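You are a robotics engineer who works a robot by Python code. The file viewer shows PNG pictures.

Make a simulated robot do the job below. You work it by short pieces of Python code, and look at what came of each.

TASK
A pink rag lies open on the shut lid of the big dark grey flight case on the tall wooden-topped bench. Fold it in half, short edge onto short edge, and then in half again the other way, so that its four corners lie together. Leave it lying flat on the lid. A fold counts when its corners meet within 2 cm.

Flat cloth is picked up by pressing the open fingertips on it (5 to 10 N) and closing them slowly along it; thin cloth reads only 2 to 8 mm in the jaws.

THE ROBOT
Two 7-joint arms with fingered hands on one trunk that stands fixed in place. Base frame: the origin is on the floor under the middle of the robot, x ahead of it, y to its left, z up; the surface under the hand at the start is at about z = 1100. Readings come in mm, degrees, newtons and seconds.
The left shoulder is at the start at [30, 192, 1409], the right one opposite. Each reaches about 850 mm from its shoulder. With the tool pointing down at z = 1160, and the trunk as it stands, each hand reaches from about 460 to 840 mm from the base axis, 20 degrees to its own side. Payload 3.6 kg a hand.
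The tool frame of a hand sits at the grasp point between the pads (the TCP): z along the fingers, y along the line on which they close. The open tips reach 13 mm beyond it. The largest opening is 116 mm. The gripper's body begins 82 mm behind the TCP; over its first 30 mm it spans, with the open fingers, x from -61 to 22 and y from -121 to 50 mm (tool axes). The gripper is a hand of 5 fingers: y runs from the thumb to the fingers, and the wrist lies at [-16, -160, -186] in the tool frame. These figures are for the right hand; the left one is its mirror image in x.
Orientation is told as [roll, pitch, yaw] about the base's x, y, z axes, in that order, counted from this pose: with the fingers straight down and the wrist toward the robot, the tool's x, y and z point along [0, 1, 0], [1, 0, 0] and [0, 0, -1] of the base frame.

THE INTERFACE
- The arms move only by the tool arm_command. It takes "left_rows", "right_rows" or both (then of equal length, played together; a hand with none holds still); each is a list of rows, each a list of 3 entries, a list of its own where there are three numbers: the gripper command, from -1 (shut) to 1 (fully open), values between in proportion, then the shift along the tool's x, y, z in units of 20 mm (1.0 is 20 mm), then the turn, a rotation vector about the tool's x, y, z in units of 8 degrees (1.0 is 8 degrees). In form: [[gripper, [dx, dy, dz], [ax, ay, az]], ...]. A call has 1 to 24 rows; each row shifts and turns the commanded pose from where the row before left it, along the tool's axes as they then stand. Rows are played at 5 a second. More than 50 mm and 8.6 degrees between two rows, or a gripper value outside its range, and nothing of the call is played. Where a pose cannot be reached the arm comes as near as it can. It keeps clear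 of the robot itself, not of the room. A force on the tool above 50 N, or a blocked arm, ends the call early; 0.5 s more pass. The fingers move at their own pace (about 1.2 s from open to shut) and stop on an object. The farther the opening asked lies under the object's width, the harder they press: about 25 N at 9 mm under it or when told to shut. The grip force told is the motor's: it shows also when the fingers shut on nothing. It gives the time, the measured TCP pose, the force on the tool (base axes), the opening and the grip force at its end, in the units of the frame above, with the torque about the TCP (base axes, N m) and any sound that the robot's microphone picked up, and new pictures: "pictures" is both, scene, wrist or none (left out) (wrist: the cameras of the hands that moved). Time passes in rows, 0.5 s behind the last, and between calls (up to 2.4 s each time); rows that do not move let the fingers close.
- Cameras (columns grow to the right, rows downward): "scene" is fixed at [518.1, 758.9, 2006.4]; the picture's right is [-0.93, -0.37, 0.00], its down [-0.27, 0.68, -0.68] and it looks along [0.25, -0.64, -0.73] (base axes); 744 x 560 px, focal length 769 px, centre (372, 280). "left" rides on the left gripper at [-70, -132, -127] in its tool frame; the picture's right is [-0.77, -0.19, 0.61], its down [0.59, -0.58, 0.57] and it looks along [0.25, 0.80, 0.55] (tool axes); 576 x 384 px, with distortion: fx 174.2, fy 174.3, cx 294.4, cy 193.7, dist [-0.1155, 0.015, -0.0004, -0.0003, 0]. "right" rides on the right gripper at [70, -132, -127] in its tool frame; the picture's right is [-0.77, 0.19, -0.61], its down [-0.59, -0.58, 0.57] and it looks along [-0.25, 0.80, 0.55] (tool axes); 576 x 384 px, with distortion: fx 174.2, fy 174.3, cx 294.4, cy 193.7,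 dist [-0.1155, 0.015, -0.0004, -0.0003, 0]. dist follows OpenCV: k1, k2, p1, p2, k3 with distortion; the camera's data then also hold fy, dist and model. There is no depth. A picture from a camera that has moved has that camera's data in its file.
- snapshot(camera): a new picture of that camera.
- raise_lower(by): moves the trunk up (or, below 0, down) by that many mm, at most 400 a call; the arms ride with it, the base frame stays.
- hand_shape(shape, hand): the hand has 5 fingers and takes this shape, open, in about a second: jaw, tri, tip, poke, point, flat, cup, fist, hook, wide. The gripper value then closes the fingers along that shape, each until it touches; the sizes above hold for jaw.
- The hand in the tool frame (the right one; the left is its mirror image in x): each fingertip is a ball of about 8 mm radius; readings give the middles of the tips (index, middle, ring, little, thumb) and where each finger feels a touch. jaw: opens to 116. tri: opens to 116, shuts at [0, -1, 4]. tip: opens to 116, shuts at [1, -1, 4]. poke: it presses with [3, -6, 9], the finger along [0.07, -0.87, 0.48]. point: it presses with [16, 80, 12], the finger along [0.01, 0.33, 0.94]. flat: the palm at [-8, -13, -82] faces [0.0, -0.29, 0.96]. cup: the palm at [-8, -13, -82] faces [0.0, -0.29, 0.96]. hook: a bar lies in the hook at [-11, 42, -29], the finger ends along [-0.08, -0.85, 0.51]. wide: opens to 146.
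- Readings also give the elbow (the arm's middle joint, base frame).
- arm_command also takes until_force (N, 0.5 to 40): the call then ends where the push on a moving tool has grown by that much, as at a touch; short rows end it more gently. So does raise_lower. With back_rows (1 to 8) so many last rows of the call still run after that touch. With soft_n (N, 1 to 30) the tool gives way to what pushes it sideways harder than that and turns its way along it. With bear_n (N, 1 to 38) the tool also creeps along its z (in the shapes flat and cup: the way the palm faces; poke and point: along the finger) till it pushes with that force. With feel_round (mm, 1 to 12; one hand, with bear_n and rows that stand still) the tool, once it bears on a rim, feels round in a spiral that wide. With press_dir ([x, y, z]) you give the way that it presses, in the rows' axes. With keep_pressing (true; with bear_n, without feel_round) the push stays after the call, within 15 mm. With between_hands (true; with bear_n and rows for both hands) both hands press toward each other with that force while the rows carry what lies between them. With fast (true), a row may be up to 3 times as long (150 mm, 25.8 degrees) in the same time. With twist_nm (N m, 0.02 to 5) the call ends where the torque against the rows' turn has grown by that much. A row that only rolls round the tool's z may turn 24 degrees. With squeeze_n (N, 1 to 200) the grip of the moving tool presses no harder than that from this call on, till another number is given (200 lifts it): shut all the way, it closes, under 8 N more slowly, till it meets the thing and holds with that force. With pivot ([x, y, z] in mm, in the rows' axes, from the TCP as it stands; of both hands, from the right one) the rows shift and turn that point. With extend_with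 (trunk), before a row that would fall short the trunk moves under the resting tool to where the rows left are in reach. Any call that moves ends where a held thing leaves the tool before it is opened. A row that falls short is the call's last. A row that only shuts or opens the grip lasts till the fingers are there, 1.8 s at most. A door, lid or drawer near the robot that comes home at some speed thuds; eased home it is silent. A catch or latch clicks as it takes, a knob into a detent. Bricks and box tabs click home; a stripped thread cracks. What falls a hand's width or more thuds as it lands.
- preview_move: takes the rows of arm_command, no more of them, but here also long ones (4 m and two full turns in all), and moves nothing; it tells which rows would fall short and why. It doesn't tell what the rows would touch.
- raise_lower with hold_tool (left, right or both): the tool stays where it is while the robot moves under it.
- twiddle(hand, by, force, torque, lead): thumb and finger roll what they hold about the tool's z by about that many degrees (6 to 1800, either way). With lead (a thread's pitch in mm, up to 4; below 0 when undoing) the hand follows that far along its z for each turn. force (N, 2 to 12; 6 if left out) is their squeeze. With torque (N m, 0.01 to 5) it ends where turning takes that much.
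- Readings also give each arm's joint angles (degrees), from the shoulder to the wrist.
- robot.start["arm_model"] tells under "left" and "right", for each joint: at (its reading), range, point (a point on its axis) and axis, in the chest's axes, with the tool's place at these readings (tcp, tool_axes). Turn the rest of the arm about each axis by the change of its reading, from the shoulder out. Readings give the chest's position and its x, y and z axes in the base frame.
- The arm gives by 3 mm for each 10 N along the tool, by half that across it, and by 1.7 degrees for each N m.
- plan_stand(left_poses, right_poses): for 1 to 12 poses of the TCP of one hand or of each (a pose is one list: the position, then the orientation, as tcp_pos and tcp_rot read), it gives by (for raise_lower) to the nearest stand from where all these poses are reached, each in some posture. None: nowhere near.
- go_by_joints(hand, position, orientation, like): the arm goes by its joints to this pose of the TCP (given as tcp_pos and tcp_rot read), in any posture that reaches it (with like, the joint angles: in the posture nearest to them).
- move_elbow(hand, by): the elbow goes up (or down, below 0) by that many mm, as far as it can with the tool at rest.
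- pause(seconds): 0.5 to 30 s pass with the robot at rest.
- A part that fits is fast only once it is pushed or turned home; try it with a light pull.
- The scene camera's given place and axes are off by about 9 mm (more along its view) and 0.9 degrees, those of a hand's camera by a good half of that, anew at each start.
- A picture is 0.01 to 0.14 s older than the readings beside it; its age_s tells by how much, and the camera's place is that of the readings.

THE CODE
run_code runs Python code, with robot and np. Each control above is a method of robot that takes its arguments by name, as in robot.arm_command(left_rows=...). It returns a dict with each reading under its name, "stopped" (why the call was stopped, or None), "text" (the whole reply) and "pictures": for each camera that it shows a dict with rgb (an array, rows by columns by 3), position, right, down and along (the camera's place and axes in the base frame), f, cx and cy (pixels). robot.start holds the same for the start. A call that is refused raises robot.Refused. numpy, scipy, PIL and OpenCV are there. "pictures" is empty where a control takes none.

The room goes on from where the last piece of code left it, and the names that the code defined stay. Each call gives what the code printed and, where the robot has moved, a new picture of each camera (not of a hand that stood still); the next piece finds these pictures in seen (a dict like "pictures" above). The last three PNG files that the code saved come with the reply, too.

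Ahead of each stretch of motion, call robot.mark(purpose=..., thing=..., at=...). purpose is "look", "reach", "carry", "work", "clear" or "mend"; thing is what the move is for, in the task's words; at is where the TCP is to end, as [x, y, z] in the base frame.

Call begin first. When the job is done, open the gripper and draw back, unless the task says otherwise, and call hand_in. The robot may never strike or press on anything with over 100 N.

Request:
begin()

```text
The code runs in /workdir/runs/start0.
time_s: 0.0
left_tcp_pos: [391.8, 297.6, 1453.5]
left_tcp_rot: [0.0, 0.0, 0.0]
left_wrist_force: [-0.1, -1.3, 0.1]
left_moment: [0.0, -0.02, 0.02]
left_gripper_width: 116.2
left_grasp_force: 0.1
left_shape: jaw
left_fingertips: [[-9.0, 66.1, 4.6], [9.7, 66.4, 5.1], [28.3, 66.2, -0.2], [43.9, 66.2, -20.7], [0.2, -67.6, 4.6]]
left_joint angles: [22.0, 99.6, 25.6, 124.9, 92.8, -86.0, 44.3]
left_elbow: [66.8, 493.7, 1481.8]
right_tcp_pos: [595.8, -53.8, 1400.0]
right_tcp_rot: [-0.1, 0.1, -0.1]
right_wrist_force: [0.3, -0.2, -0.2]
right_moment: [-0.01, 0.0, -0.02]
right_gripper_width: 115.9
right_grasp_force: 0.0
right_shape: jaw
right_fingertips: [[9.4, 66.5, 4.1], [-9.9, 66.0, 5.8], [-27.9, 65.3, -0.1], [-44.3, 66.4, -19.7], [0.4, -66.6, 3.8]]
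right_joint angles: [93.8, 50.4, -59.3, 97.5, -119.6, 86.6, -114.9]
right_elbow: [314.1, -320.3, 1503.1]
trunk travel left (down, up): [-600.0, 162.0]
chest position: [1.7, 0.4, 1407.6]
chest axes: [[1.0, 0.0, -0.0078], [0.0, 1.0, -0.0002], [0.0078, 0.0002, 1.0]]
at 0 s; pictures: scene, right, left
```

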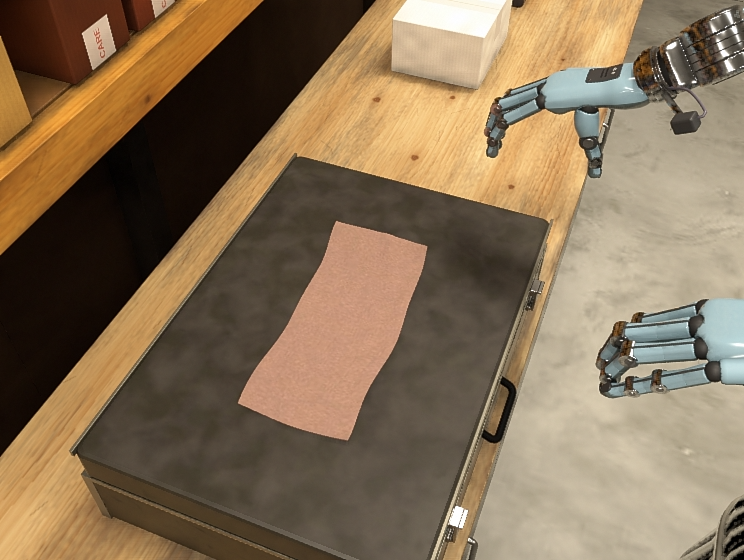

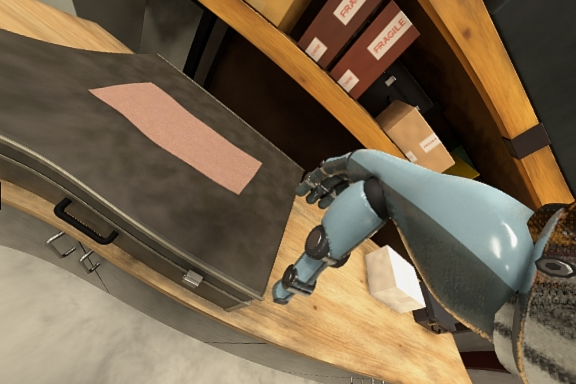

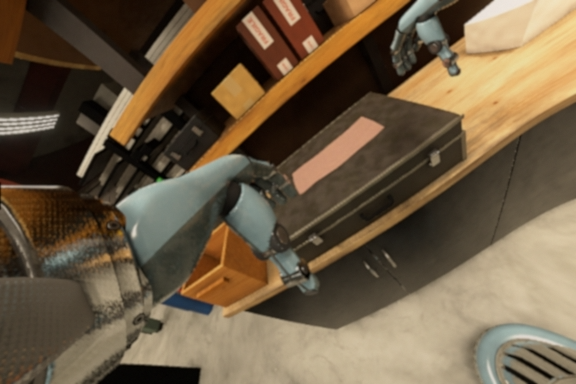

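```python
import cv2, json
from PIL import Image
S=robot.start
print(S.keys())
for c,p in S['pictures'].items():
    print(c,{k:(v if k!='rgb' else v.shape) for k,v in p.items()})
print(S['arm_model'])
def up(rgb,name,box=None,s=3):
    im=Image.fromarray(rgb)
    if box: im=im.crop(box)
    im=im.resize((im.width*s,im.height*s),Image.BICUBIC); im.save(name)
up(S['pictures']['scene']['rgb'],'s.png',None,2)
up(S['pictures']['right']['rgb'],'r.png',(0,0,340,330),4)
up(S['pictures']['left']['rgb'],'l.png',(240,60,500,280),5)
```

```text
dict_keys(['stopped', 'text', 'time_s', 'left_tcp_pos', 'left_tcp_rot', 'left_wrist_force', 'left_moment', 'left_gripper_width', 'left_grasp_force', 'left_shape', 'left_fingertips', 'left_joint angles', 'left_elbow', 'right_tcp_pos', 'right_tcp_rot', 'right_wrist_force', 'right_moment', 'right_gripper_width', 'right_grasp_force', 'right_shape', 'right_fingertips', 'right_joint angles', 'right_elbow', 'trunk travel left (down, up)', 'chest position', 'chest axes', 'pictures', 'arm_model'])
scene {'position': array([ 518.1,  758.9, 2006.4]), 'right': array([-0.9296, -0.3685,  0.    ]), 'down': array([-0.2688,  0.6782, -0.684 ]), 'along': array([ 0.252 , -0.6358, -0.7295]), 'f': 769.3, 'cx': 372.0, 'cy': 280.0, 'age_s': 0.051, 'rgb': (560, 744, 3)}
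right {'position': array([ 463.6,   15.9, 1529.5]), 'right': array([ 0.1887, -0.7689,  0.611 ]), 'down': array([-0.5773, -0.5901, -0.5643]), 'along': array([ 0.7944, -0.2462, -0.5552]), 'f': 174.2, 'cx': 294.4, 'cy': 193.7, 'fy': 174.3, 'dist': array([-0.1155,  0.015 , -0.0004, -0.0003,  0.    ]), 'model': 'radial', 'age_s': 0.031, 'rgb': (384, 576, 3)}
left {'position': array([ 260.2,  228.4, 1580.9]), 'right': array([-0.1849, -0.7694, -0.6115]), 'down': array([-0.5773,  0.5885, -0.566 ]), 'along': array([ 0.7953,  0.2484, -0.553 ]), 'f': 174.2, 'cx': 294.4, 'cy': 193.7, 'fy': 174.3, 'dist': array([-0.1155,  0.015 , -0.0004, -0.0003,  0.    ]), 'model': 'radial', 'age_s': 0.029, 'rgb': (384, 576, 3)}
{'left': {'at': [21.99, 99.65, 25.62, 124.94, 92.82, -86.01, 44.33], 'range': [[-66.0, 170.0], [-23.0, 147.0], [-147.0, 147.0], [2.0, 144.0], [-164.0, 164.0], [-115.0, 115.0], [-172.0, 172.0]], 'point': [[19.7, 124.3, 0.1], [27.2, 191.9, 1.6], [31.8, 283.9, 18.1], [62.2, 493.8, 77.7], [123.1, 450.4, 139.0], [226.0, 313.9, 234.5], [267.2, 314.0, 198.1]], 'axis': [[0.0001, -0.9553, -0.2957], [0.9272, -0.1107, 0.3579], [-0.0491, -0.983, -0.1769], [0.7357, 0.0842, -0.672], [-0.5256, 0.6967, -0.4881], [-0.4629, -0.7156, -0.5231], [-0.7486, -0.0004, 0.663]], 'slides': [False, False, False, False, False, False, False], 'tcp': [387.7, 297.8, 49.5], 'tool_axes': [[-0.0006, 1.0, -0.0001], [1.0, 0.0006, 0.0083], [0.0083, -0.0001, -1.0]]}, 'right': {'at': [93.84, 50.44, -59.26, 97.52, -119.56, 86.55, -114.86], 'range': [[-66.0, 170.0], [-23.0, 147.0], [-147.0, 147.0], [2.0, 144.0], [-164.0, 164.0], [-115.0, 115.0], [-172.0, 172.0]], 'point': [[19.7, -124.9, 0.1], [39.7, -186.6, 20.6], [117.8, -234.0, 40.8], [312.7, -320.1, 96.8], [368.3, -248.1, 129.5], [431.5, -70.7, 183.2], [472.7, -70.7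, 146.7]], 'axis': [[-0.0001, -0.9554, 0.2953], [0.0673, -0.2947, -0.9532], [0.8344, -0.5073, 0.2157], [-0.3375, -0.1607, 0.9275], [0.3229, 0.9058, 0.2744], [-0.6027, 0.4204, -0.6783], [0.7478, 0.0009, -0.6639]], 'slides': [False, False, False, False, False, False, False], 'tcp': [592.9, -54.3, -2.0], 'tool_axes': [[-0.0007, 1.0, 0.0006], [1.0, 0.0007, 0.007], [0.007, 0.0006, -1.0]]}}
at 0 s; pictures: s.png, r.png, l.png
```

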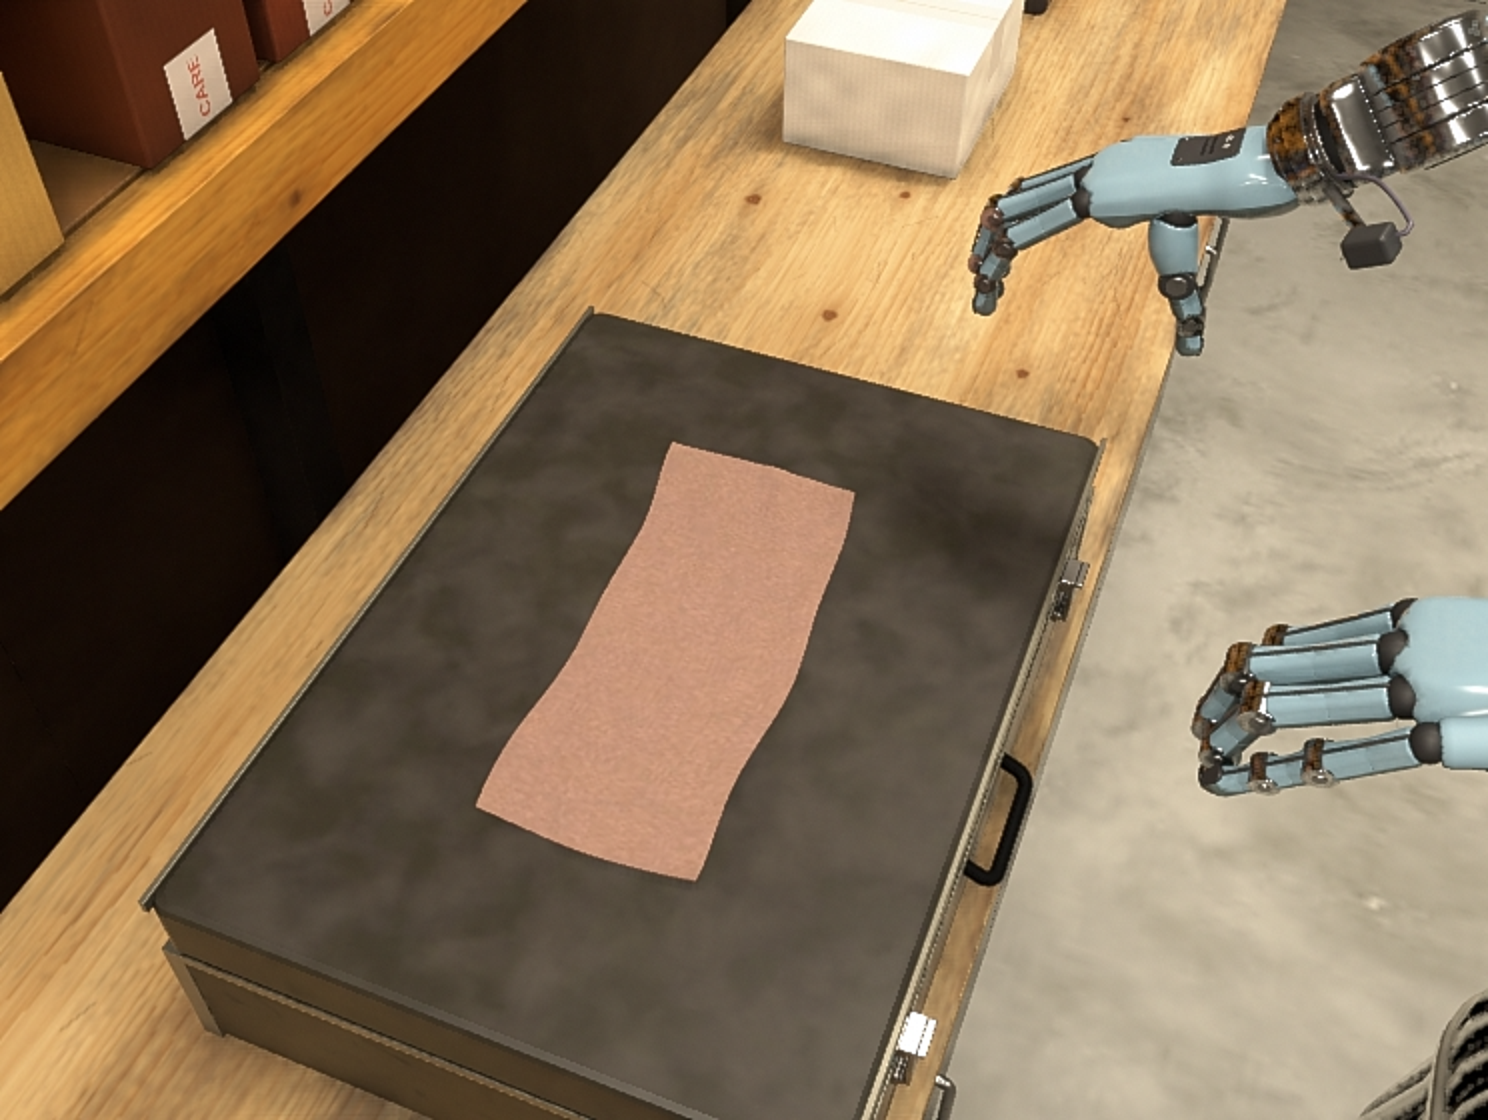

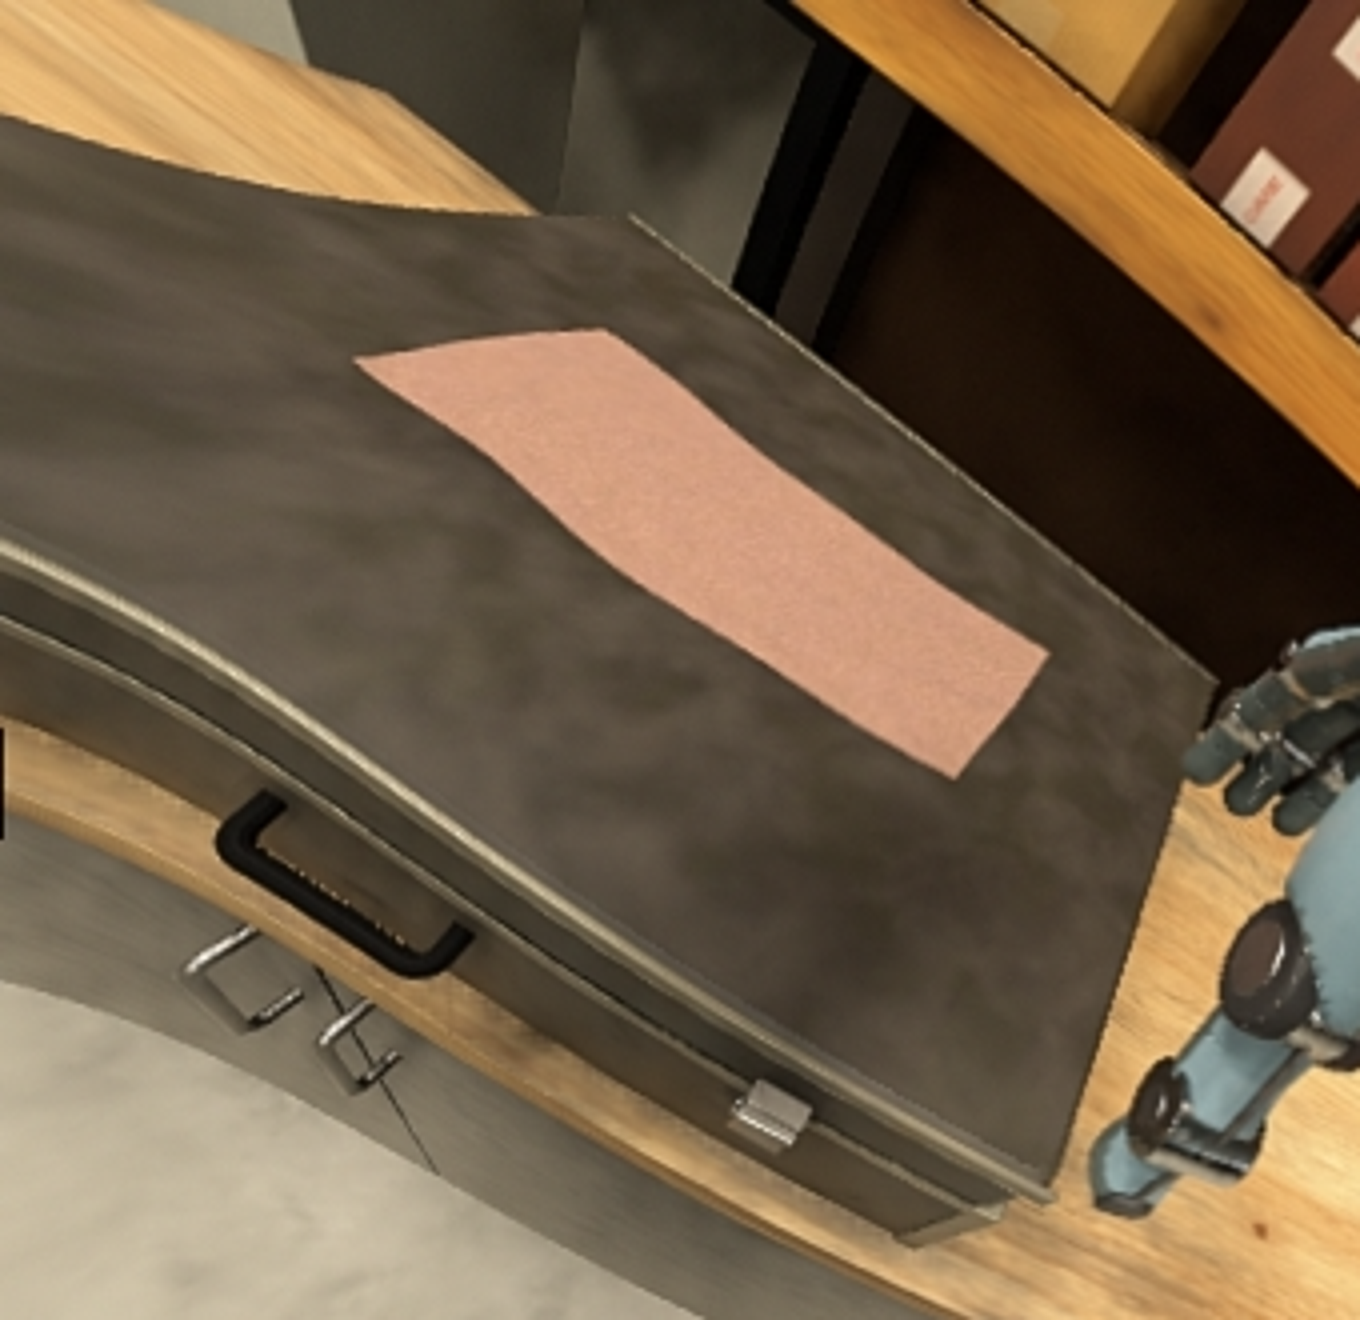

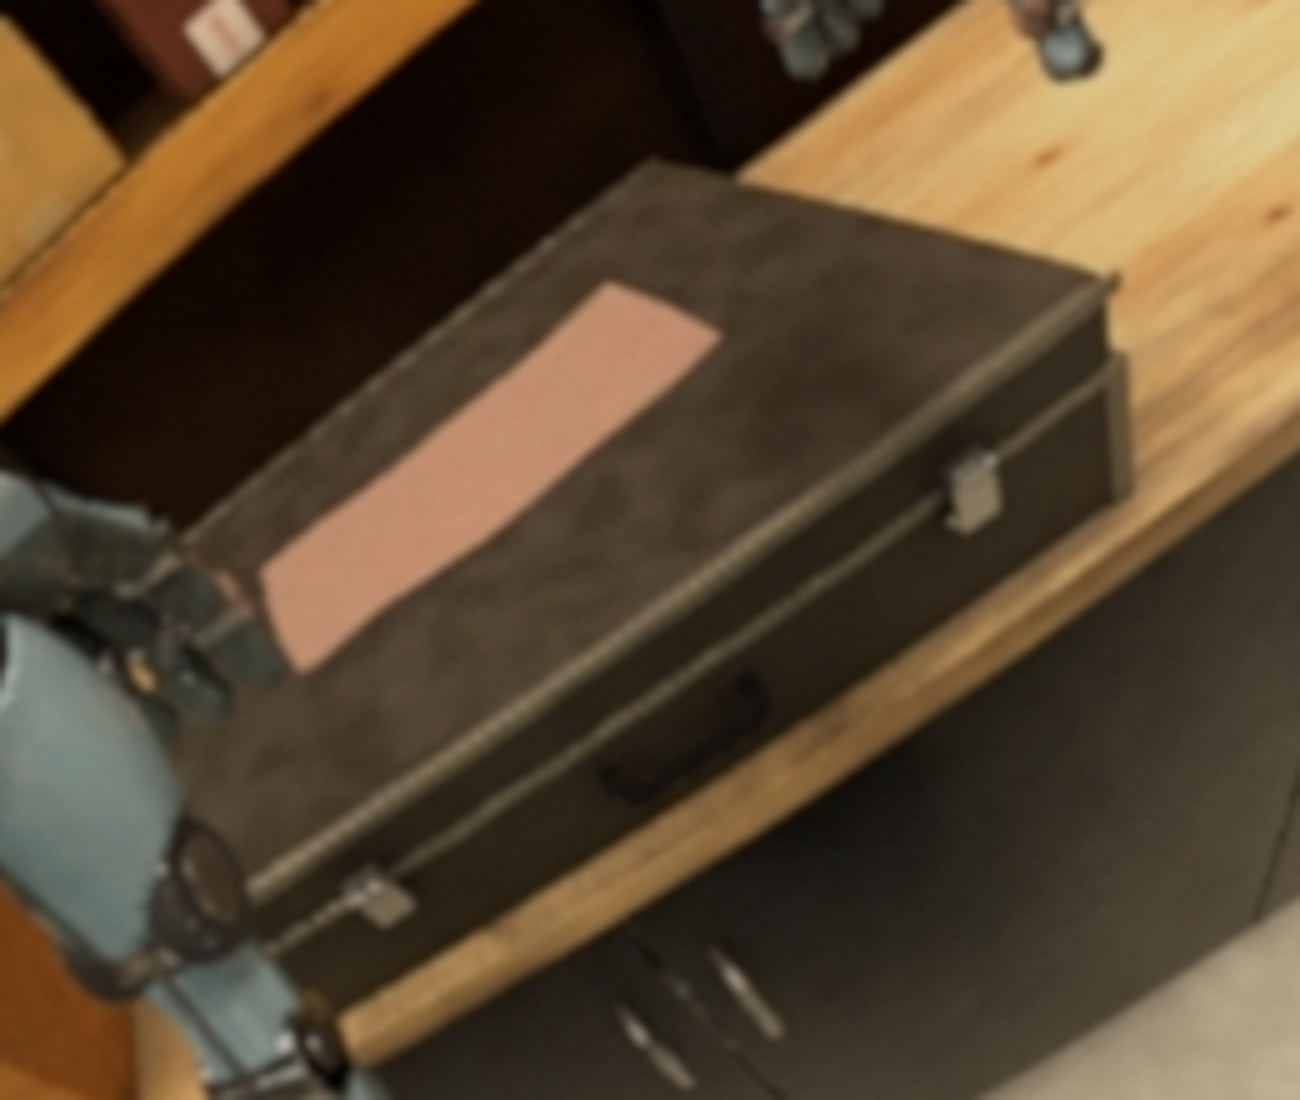

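```python
from scipy.spatial.transform import Rotation as Rot
from scipy.optimize import least_squares
np.set_printoptions(precision=1,suppress=True,linewidth=160)
def camR(p):
    R=np.array([p['right'],p['down'],p['along']],float); U,_,Vt=np.linalg.svd(R); return U@Vt
def Kmat(p): return np.array([[p['f'],0,p['cx']],[0,p.get('fy',p['f']),p['cy']],[0,0,1.]])
def rays(p,uv):
    uv=np.array(uv,float).reshape(-1,1,2)
    d=np.array(p.get('dist',np.zeros(5)),float)
    n=cv2.undistortPointsIter(uv,Kmat(p),d,None,None,(3,100,1e-9)).reshape(-1,2)
    v=np.c_[n,np.ones(len(n))]@camR(p)
    return v/np.linalg.norm(v,axis=1,keepdims=True)
def proj(p,X):
    X=np.array(X,float).reshape(-1,3)
    Xc=(X-p['position'])@camR(p).T
    uv,_=cv2.projectPoints(Xc,np.zeros(3),np.zeros(3),Kmat(p),np.array(p.get('dist',np.zeros(5)),float))
    return uv.reshape(-1,2)
def onz(p,uv,z):
    v=rays(p,uv); t=(z-p['position'][2])/v[:,2]
    return p['position']+v*t[:,None]
def tri(obs):
    A=np.zeros((3,3));b=np.zeros(3)
    for p,uv in obs:
        v=rays(p,uv)[0];M=np.eye(3)-np.outer(v,v);A+=M;b+=M@p['position']
    X=np.linalg.solve(A,b)
    return X,[proj(p,X)[0]-np.array(uv) for p,uv in obs]
P0=S['pictures']
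# corners: far-right, near-right, near-left, far-left
sc=np.array([[673,442],[855,492],[696,881],[476,806]])/2
rc=np.array([[1049,654],[957,779],[354,359],[604,329]])/4
lc=np.array([[608,280],[724,336],[302,676],[259,572]])/5+[240,60]
for i in range(4):
    print(tri([(P0['scene'],sc[i]),(P0['right'],rc[i]),(P0['left'],lc[i])]))
    print('   sr',tri([(P0['scene'],sc[i]),(P0['right'],rc[i])]))
print('case')
for s,r,l in [((592,308),(1217,682),(653,158)),((1104,440),(1056,1198),(1120,276))]:
    print(tri([(P0['scene'],np.array(s)/2),(P0['right'],np.array(r)/4),(P0['left'],np.array(l)/5+[240,60])]))
print(tri([(P0['scene'],np.array([143,906])/2),(P0['right'],np.array([631,214])/4)]))
# fingertips check
R0=np.array([[0,1,0],[1,0,0],[0,0,-1.]]).T
def toolR(rpy): return Rot.from_euler('xyz',rpy,degrees=True).as_matrix()@R0
for h in ['left','right']:
    T=np.array(S[h+'_tcp_pos'])+np.array(S[h+'_fingertips'])@toolR(S[h+'_tcp_rot']).T
    for c in P0: print(h,c,proj(P0[c],T).tolist())
```

```text
(array([ 868.5,   18.4, 1256.2]), [array([-1.3,  1.1]), array([-1.7,  0.6]), array([ 0.3, -1.8])])
   sr (array([ 867.7,   16.7, 1259.6]), [array([-0.3, -1.3]), array([-0.6,  0.3])])
(array([ 730.7,   16.5, 1250.6]), [array([-1.2,  2.8]), array([-1.3,  0.3]), array([ 0.7, -2.2])])
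   sr (array([ 729.7,   14.6, 1254.7]), [array([-0., -0.]), array([-0.,  0.])])
(array([ 704.1,  353.2, 1262.8]), [array([2.8, 6.1]), array([0.9, 1.9]), array([-0.9, -2.4])])
   sr (array([ 705.4,  351.9, 1268.2]), [array([2. , 2.1]), array([ 2.1, -0.5])])
(array([ 843.5,  354.3, 1263.2]), [array([0.1, 4.9]), array([-1.1,  0.8]), array([-0.1, -2.2])])
   sr (array([ 844.1,  351.4, 1267.4]), [array([0.4, 0.6]), array([ 0.3, -0.1])])
case
(array([ 992.4, -105.8, 1255.1]), [array([-1.3, -0.4]), array([-2.4,  0.5]), array([ 0.6, -2.1])])
(array([ 579.7, -117.8, 1237.3]), [array([0.3, 2.3]), array([-0.8, -3.5]), array([ 2.9, -1.7])])
(array([ 982.8,  474.6, 1268.4]), [array([-0.5, -1. ]), array([-0.4,  0.1])])
left scene [[627.4026363145282, 367.4971357280124], [623.5870120143381, 383.6345062721945], [621.8251132053398, 396.5809405434746], [624.631584123672, 396.9759959972412], [785.7850167256975, 422.6554522935562]]
left right [[289145.37611372775, 124863.6687656365], [190217.2216276397, 85359.59715789185], [78347.86527985943, 37619.95866244761], [15767.603389492986, 8753.764483775065], [590.5611136920415, 234.35585291250223]]
left left [[292.8702283826764, 190.8569496864399], [283.07047302134333, 198.65142227967553], [271.0762300346501, 204.17651943654636], [253.09450158950233, 202.7321495892442], [312.8059241713018, 287.24340895604155]]
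right scene [[497.54024524076783, 151.36375507142066], [501.6944095369562, 144.04226965208542], [506.3505980695835, 132.7724561127603], [510.64766846417484, 113.32353039481319], [602.5372712369917, 171.08380411632078]]
right right [[295.98524275404606, 191.16603286223355], [305.42091127369196, 199.9486807356078], [317.27669647196785, 205.2052127375521], [335.0998020320541, 203.989586914007], [275.8232279714438, 285.5308424269216]]
right left [[402.8327203970874, 67.98726240869807], [409.71339561607203, 63.65104920550871], [415.2445402744668, 56.57008120308154], [418.0403292108496, 43.95999916070764], [457.81652703482314, 66.91774970933048]]
at 0 s; pictures: none, as the robot has not moved
```

```python
for hand,y in [('right',35),('left',335),('left',35),('right',335),('left',185),('right',185)]:
  for x in [730,790,860]:
    out=[]
    for yaw in [-90,-60,-30,0,30,60,90]:
        kw={hand+'_poses':[[x,y,1268,0,0,yaw]]}
        try:
            r=robot.plan_stand(**kw)
        except Exception as e:
            r=str(e)
        out.append(r.get('by') if isinstance(r,dict) else r)
    print(hand,x,y,out)
print(r)
```

```text
right 730 35 [None, None, None, 0.0, 0.0, None, None]
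right 790 35 [None, None, None, None, None, None, None]
right 860 35 [None, None, None, None, None, None, None]
left 730 335 [None, None, None, 0.0, 0.0, None, None]
left 790 335 [None, None, None, None, None, None, None]
left 860 335 [None, None, None, None, None, None, None]
left 730 35 [None, None, None, 0.0, None, None, None]
left 790 35 [None, None, None, None, None, None, None]
left 860 35 [None, None, None, None, None, None, None]
right 730 335 [None, None, None, None, None, None, None]
right 790 335 [None, None, None, None, None, None, None]
right 860 335 [None, None, None, None, None, None, None]
left 730 185 [None, None, None, 0.0, 0.0, None, None]
left 790 185 [None, None, None, None, None, None, None]
left 860 185 [None, None, None, None, None, None, None]
right 730 185 [None, None, None, None, None, None, None]
right 790 185 [None, None, None, None, None, None, None]
right 860 185 [None, None, None, None, None, None, None]
{'stopped': None, 'text': 'by: None', 'by': None, 'pictures': {}}
at 0 s; pictures: scene
```

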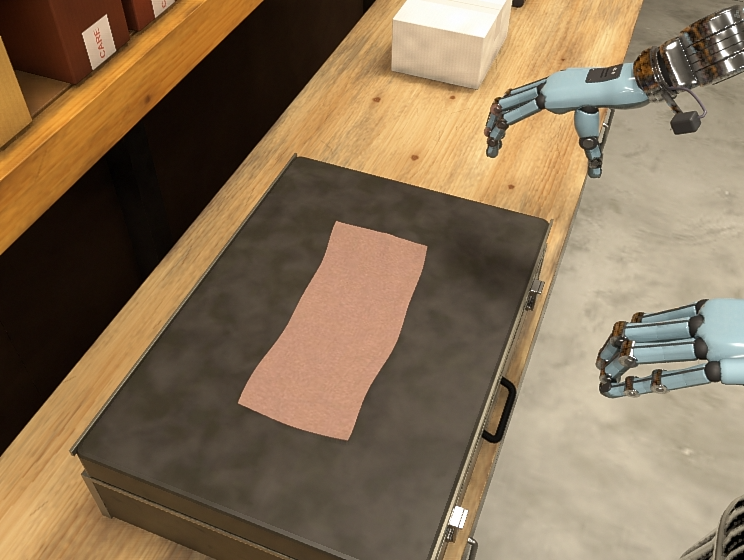

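```python
def maxx(hand,y,yaw,pitch=0,z=1268,roll=0):
    lo,hi=450,900
    def ok(x):
        rpy=(Rot.from_euler('z',yaw,degrees=True)*Rot.from_euler('y',pitch,degrees=True)*Rot.from_euler('x',roll,degrees=True)).as_euler('xyz',degrees=True)
        return robot.plan_stand(**{hand+'_poses':[[x,y,z]+rpy.tolist()]})['by']
    best=None
    for x in range(880,560,-20):
        b=ok(x)
        if b is not None:
            b2=ok(x+10)
            return (x+10,b2) if b2 is not None else (x,b)
    return None
import time;t=time.time()
for hand,ys in [('left',[335,185,35]),('right',[35,185])]:
    for y in ys:
        print(hand,y,[(yaw,maxx(hand,y,yaw)) for yaw in ([-90,-60,-30,0] if hand=='left' else [90,60,30,0])],time.time()-t)
```

```text
left 335 [(-90, None), (-60, (580, 0.0)), (-30, (670, 0.0)), (0, (730, 0.0))] 3.0554885864257812
left 185 [(-90, None), (-60, (640, 0.0)), (-30, (720, 0.0)), (0, (760, 0.0))] 5.7100958824157715
left 35 [(-90, (580, 0.0)), (-60, (660, 0.0)), (-30, (720, 0.0)), (0, (740, 0.0))] 8.431794881820679
right 35 [(90, (590, 0.0)), (60, (670, 0.0)), (30, (730, 0.0)), (0, (730, 0.0))] 11.197325468063354
right 185 [(90, None), (60, (630, 0.0)), (30, (670, 0.0)), (0, (650, 0.0))] 14.458882570266724
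at 0 s; pictures: scene
```

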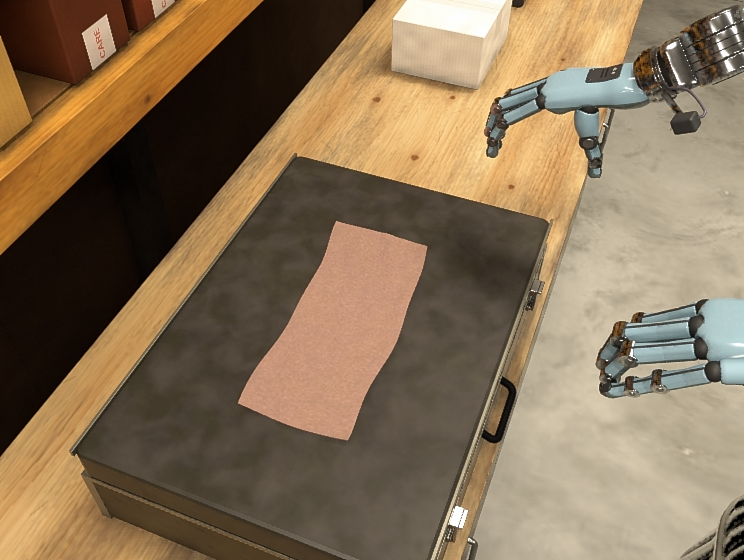

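```python
from PIL import ImageDraw
def mark(p,pts,name,box,s=5):
    im=Image.fromarray(p['rgb']).crop(box); im=im.resize((im.width*s,im.height*s),Image.BICUBIC)
    d=ImageDraw.Draw(im)
    for u,v in pts:
        x,y=(u+.5-box[0])*s,(v+.5-box[1])*s
        d.ellipse([x-3,y-3,x+3,y+3],outline=(255,0,0))
    im.save(name)
def tips(S,h): return np.array(S[h+'_tcp_pos'])+np.array(S[h+'_fingertips'])@toolR(S[h+'_tcp_rot']).T
mark(P0['scene'],proj(P0['scene'],tips(S,'right')),'a.png',(470,80,630,200),8)
mark(P0['scene'],proj(P0['scene'],tips(S,'left')),'b.png',(580,300,700,420),8)
mark(P0['scene'],[],'c.png',(220,200,450,460),5)
```

```text
at 0 s; pictures: a.png, b.png, c.png
```

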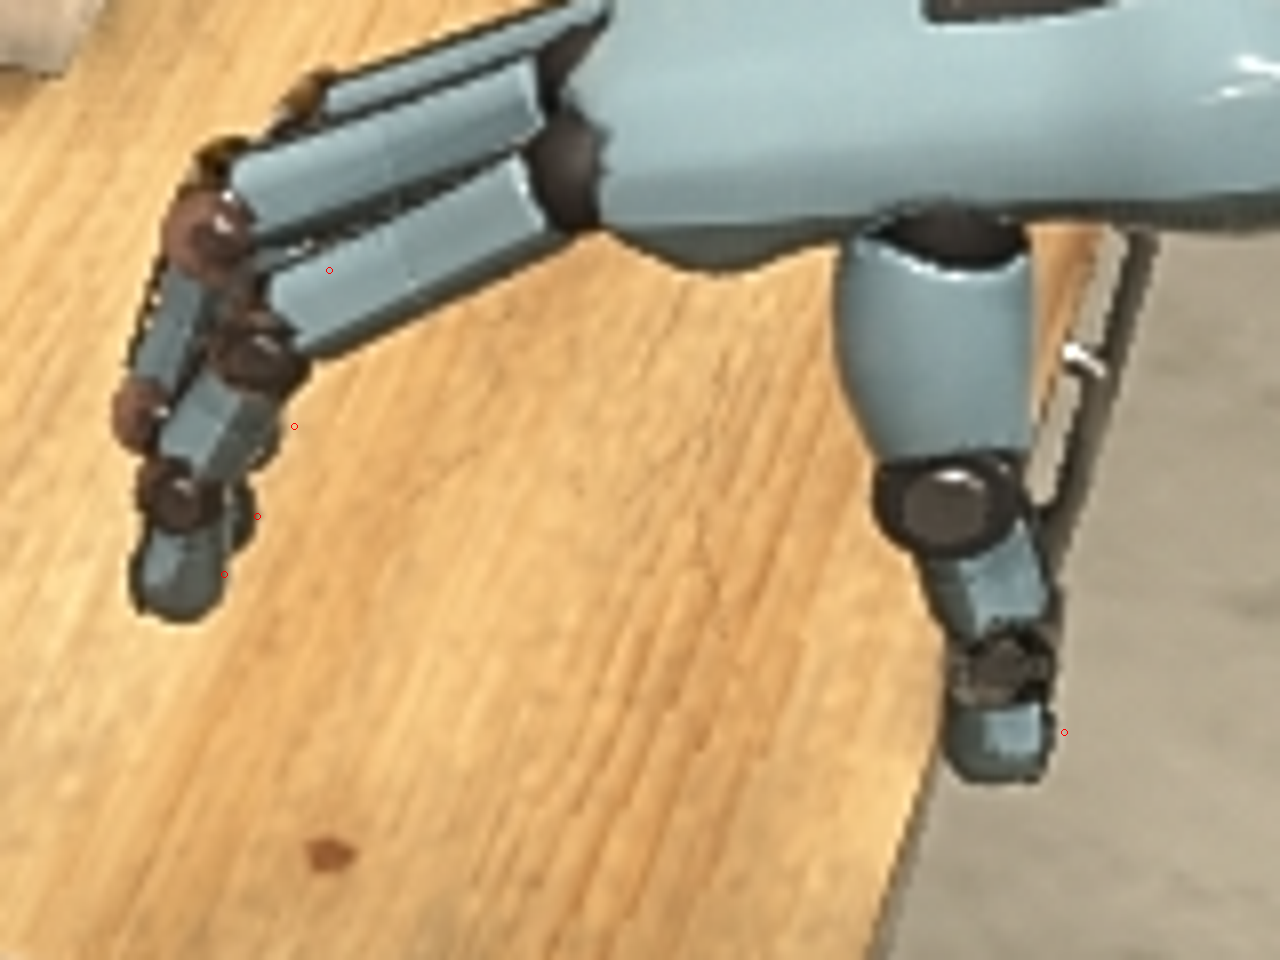

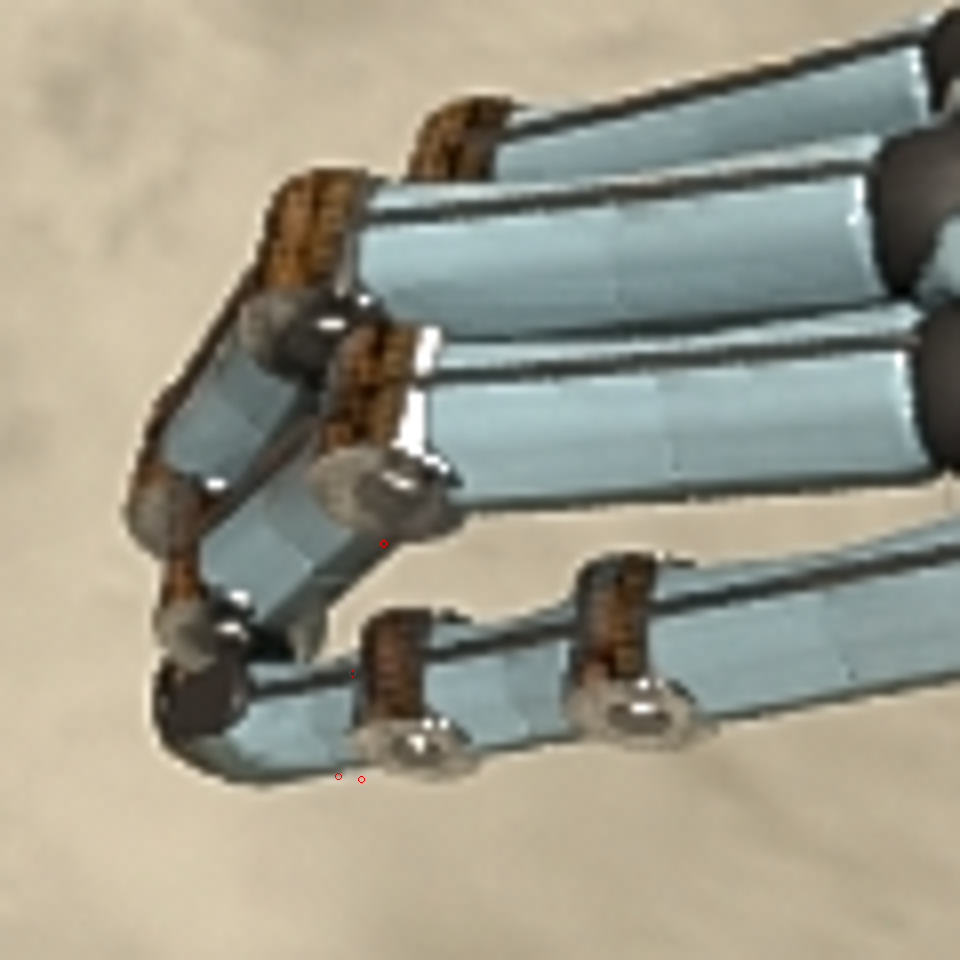

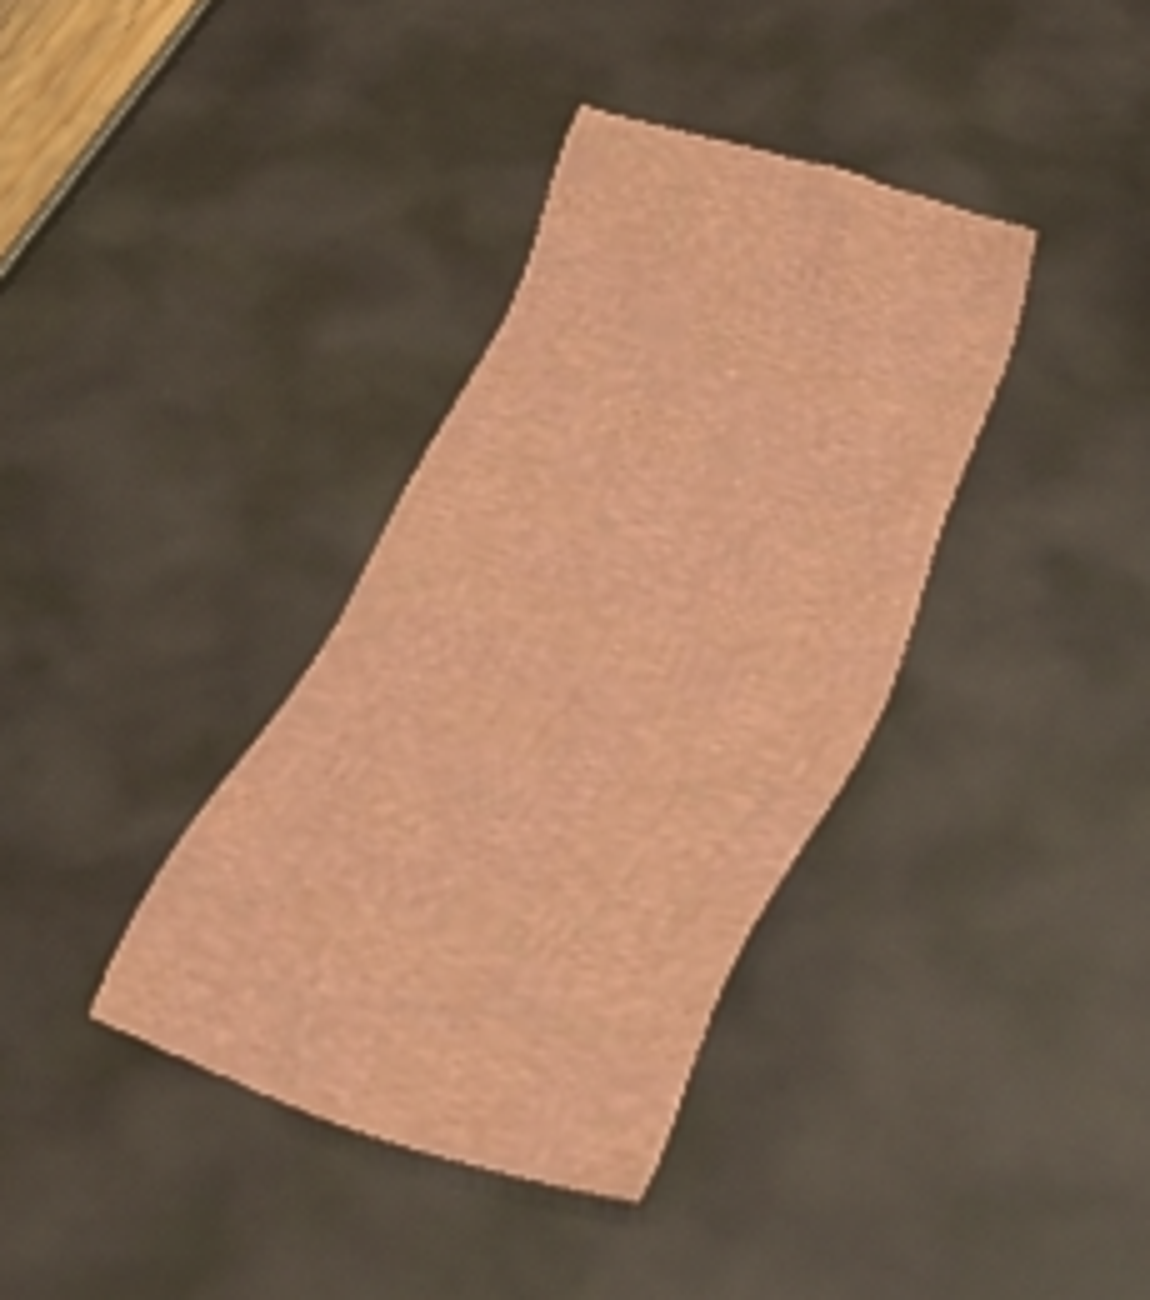

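```python
def adj(p,d):
    q=dict(p); R=camR(p); R2=Rot.from_rotvec(np.radians(d[3:])).as_matrix()@R
    q['position']=np.array(p['position'])+d[:3]@R
    q['right'],q['down'],q['along']=R2
    return q
def ragmask(rgb):
    f=cv2.GaussianBlur(rgb,(0,0),0.7).astype(float)
    r,g,b=f[...,0],f[...,1],f[...,2]
    m=(r>125)&(r-g>25)&(r-g<85)&(g-b<42)&(g-b>5)&(g>90)
    return m
def bigcomp(m,seed=None):
    n,l,st,ce=cv2.connectedComponentsWithStats(m.astype(np.uint8),connectivity=4)
    k=l[seed[1],seed[0]] if seed is not None else 1+np.argmax(st[1:,4])
    return l==k
def outline(p,seed,s=4):
    rgb=cv2.resize(p['rgb'],None,fx=s,fy=s,interpolation=cv2.INTER_CUBIC)
    r=cv2.GaussianBlur(rgb[...,0].astype(np.float32),(0,0),1.5)
    m=bigcomp(r>140,(seed[0]*s,seed[1]*s))
    c=max(cv2.findContours(m.astype(np.uint8),cv2.RETR_EXTERNAL,cv2.CHAIN_APPROX_NONE)[0],key=len)[:,0,:]
    return (c+.5)/s-.5
# observations (pixel-centre convention)
obs={}
for i in range(4): obs['c%d'%i]={'scene':sc[i]-.5,'right':rc[i]-.5,'left':lc[i]-.5}
obs['k0']={'scene':np.array((592,308))/2-.5,'right':np.array((1217,682))/4-.5,'left':np.array((653,158))/5+[239.5,59.5]}
obs['k1']={'scene':np.array((143,906))/2-.5,'right':np.array((631,214))/4-.5}
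obs['latch']={'scene':np.array((1076,574))/2-.5,'right':np.array((778,1102))/4-.5}
obs['knot']={'scene':np.array((1021,373))/2-.5,'right':np.array((1260,1229))/4-.5,'left':np.array((1277,212))/5+[239.5,59.5]}
obs['knot2']={'scene':np.array((829,315))/2-.5,'left':np.array((1047,155))/5+[239.5,59.5]}
obs['knot3']={'scene':np.array((296,197))/2-.5,'right':np.array((1213,321))/4-.5,'left':np.array((318,100))/5+[239.5,59.5]}
TR=tips(S,'right');TL=tips(S,'left')
known=[('scene',TR[0],np.array([180,575])/8+[469.5,79.5]),('scene',TR[4],np.array([997,735])/8+[469.5,79.5]),
       ('left',TR[4],np.array([1070,52])/5+[239.5,59.5]),('left',TR[0],np.array([803,52])/5+[239.5,59.5]),
       ('right',TR[4],np.array([1122,1180])/4-.5),('right',TR[0],np.array([1207,762])/4-.5),('right',TR[1],np.array([1248,792])/4-.5),('right',TR[2],np.array([1293,814])/4-.5)]
names=list(obs); cams=['scene','right','left']
X0=np.array([tri([(P0[c],uv) for c,uv in obs[n].items()])[0] for n in names])
def res(v):
    C={c:adj(P0[c],v[6*i:6*i+6]) for i,c in enumerate(cams)}
    X=v[18:].reshape(-1,3); r=[]
    for n,x in zip(names,X):
        for c,uv in obs[n].items(): r+=list((proj(C[c],x)[0]-uv)/(0.6 if n[0]=='c' else 1.0))
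    for c,x,uv in known: r+=list((proj(C[c],x)[0]-uv)/1.3)
    r+=list(v[0:6]/[5,5,7,.5,.5,.5])+list(v[6:12]/[3,3,4,.3,.3,.3])+list(v[12:18]/[3,3,4,.3,.3,.3])
    r+=list((X[:4,2]-X[:4,2].mean())/1.0)+[(X[4,2]-X[5,2])/1.]
    return np.array(r)
sol=least_squares(res,np.r_[np.zeros(18),X0.ravel()],loss='soft_l1')
np.set_printoptions(precision=2)
print(sol.x[:18].reshape(3,6)); print(dict(zip(names,sol.x[18:].reshape(-1,3).round(1).tolist()))); print(sol.fun.round(1))
D={c:sol.x[6*i:6*i+6] for i,c in enumerate(cams)}
ZL=sol.x[18:].reshape(-1,3)[:4,2].mean()
def top(p,z,xr=(540,1020),yr=(-150,520),s=2):
    xs=np.arange(xr[1],xr[0],-1/s);ys=np.arange(yr[1],yr[0],-1/s)
    Y,X=np.meshgrid(ys,xs)
    Pn=np.c_[X.ravel(),Y.ravel(),np.full(X.size,z)]
    Xc=(Pn-p['position'])@camR(p).T
    a=Xc[:,0]/Xc[:,2];b=Xc[:,1]/Xc[:,2];r2=a*a+b*b
    k=p.get('dist',np.zeros(5));f=1+k[0]*r2+k[1]*r2*r2
    u=(a*f+2*k[2]*a*b+k[3]*(r2+2*a*a))*p['f']+p['cx'];v=(b*f+k[2]*(r2+2*b*b)+2*k[3]*a*b)*p.get('fy',p['f'])+p['cy']
    u[Xc[:,2]<=1]=-9
    im=cv2.remap(p['rgb'],u.reshape(X.shape).astype(np.float32),v.reshape(X.shape).astype(np.float32),cv2.INTER_CUBIC)
    for x in range((xr[0]//50+1)*50,xr[1],50):
        r=int((xr[1]-x)*s);im[r,::4]=(0,255,255);cv2.putText(im,str(x),(2,r-2),0,.45,(0,255,255))
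    for y in range((yr[0]//50+1)*50,yr[1],50):
        c=int((yr[1]-y)*s);im[::4,c]=(0,255,255);cv2.putText(im,str(y),(c+2,12),0,.45,(0,255,255))
    return im
im=top(adj(P0['scene'],D['scene']),ZL)
for c,seed,col in [('right',(170,130),(0,255,0)),('left',(340,155),(0,0,255))]:
    q=adj(P0[c],D[c]);O=onz(q,outline(q,seed),ZL)
    for x,y,_ in O: 
        r,cc=int((1020-x)*2),int((520-y)*2)
        if 0<=r<im.shape[0] and 0<=cc<im.shape[1]: im[r,cc]=col
Image.fromarray(im).save('t.png');print(ZL)
```

```text
[[  1.39   1.25 -11.04   0.06  -0.27   0.13]
 [ -5.27   1.25  12.     0.18   0.16   0.2 ]
 [  3.54  -3.48  -0.92  -0.27  -0.2   -0.05]]
{'c0': [861.0, 17.6, 1258.7], 'c1': [722.1, 16.8, 1258.1], 'c2': [704.3, 347.9, 1259.2], 'c3': [843.4, 348.7, 1258.7], 'k0': [984.3, -104.8, 1256.8], 'k1': [984.6, 474.4, 1256.8], 'latch': [563.7, -0.1, 1221.2], 'knot': [674.4, -345.5, 1099.0], 'knot2': [866.9, -360.3, 1099.9], 'knot3': [1094.0, 79.3, 1446.0]}
[ 0.1  0.   0.5 -0.1 -0.1  0.6  0.3 -0.1 -0.2 -0.4 -0.2 -1.2  0.1  0.4  0.1  0.5 -0.3 -0.5 -0.1  0.1 -0.1 -0.3  1.1 -0.1 -0.1  0.   0.1  0.3 -0.   0.3 -0.1
 -0.2 -0.5  0.  -0.9 -0.7 -0.8  0.8  0.   0.2  0.3  0.  -0.1 -0.1  0.  -0.  -0.   0.1  0.   0.1  0.3  0.  -0.1  0.  -0.2 -0.   0.8 -0.2  0.8  0.1  0.1  0.5
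  0.8 -2.6 -0.6 -0.3 -1.   1.  -0.1  1.1  0.3  0.2 -1.6  0.1 -0.5  0.3 -1.8  0.4  3.   0.6  0.5  0.7  1.2 -1.2 -0.2 -0.9 -0.7 -0.2  0.  -0.6  0.5  0.1  0.1]
1258.6738770161273
at 0 s; pictures: t.png
```

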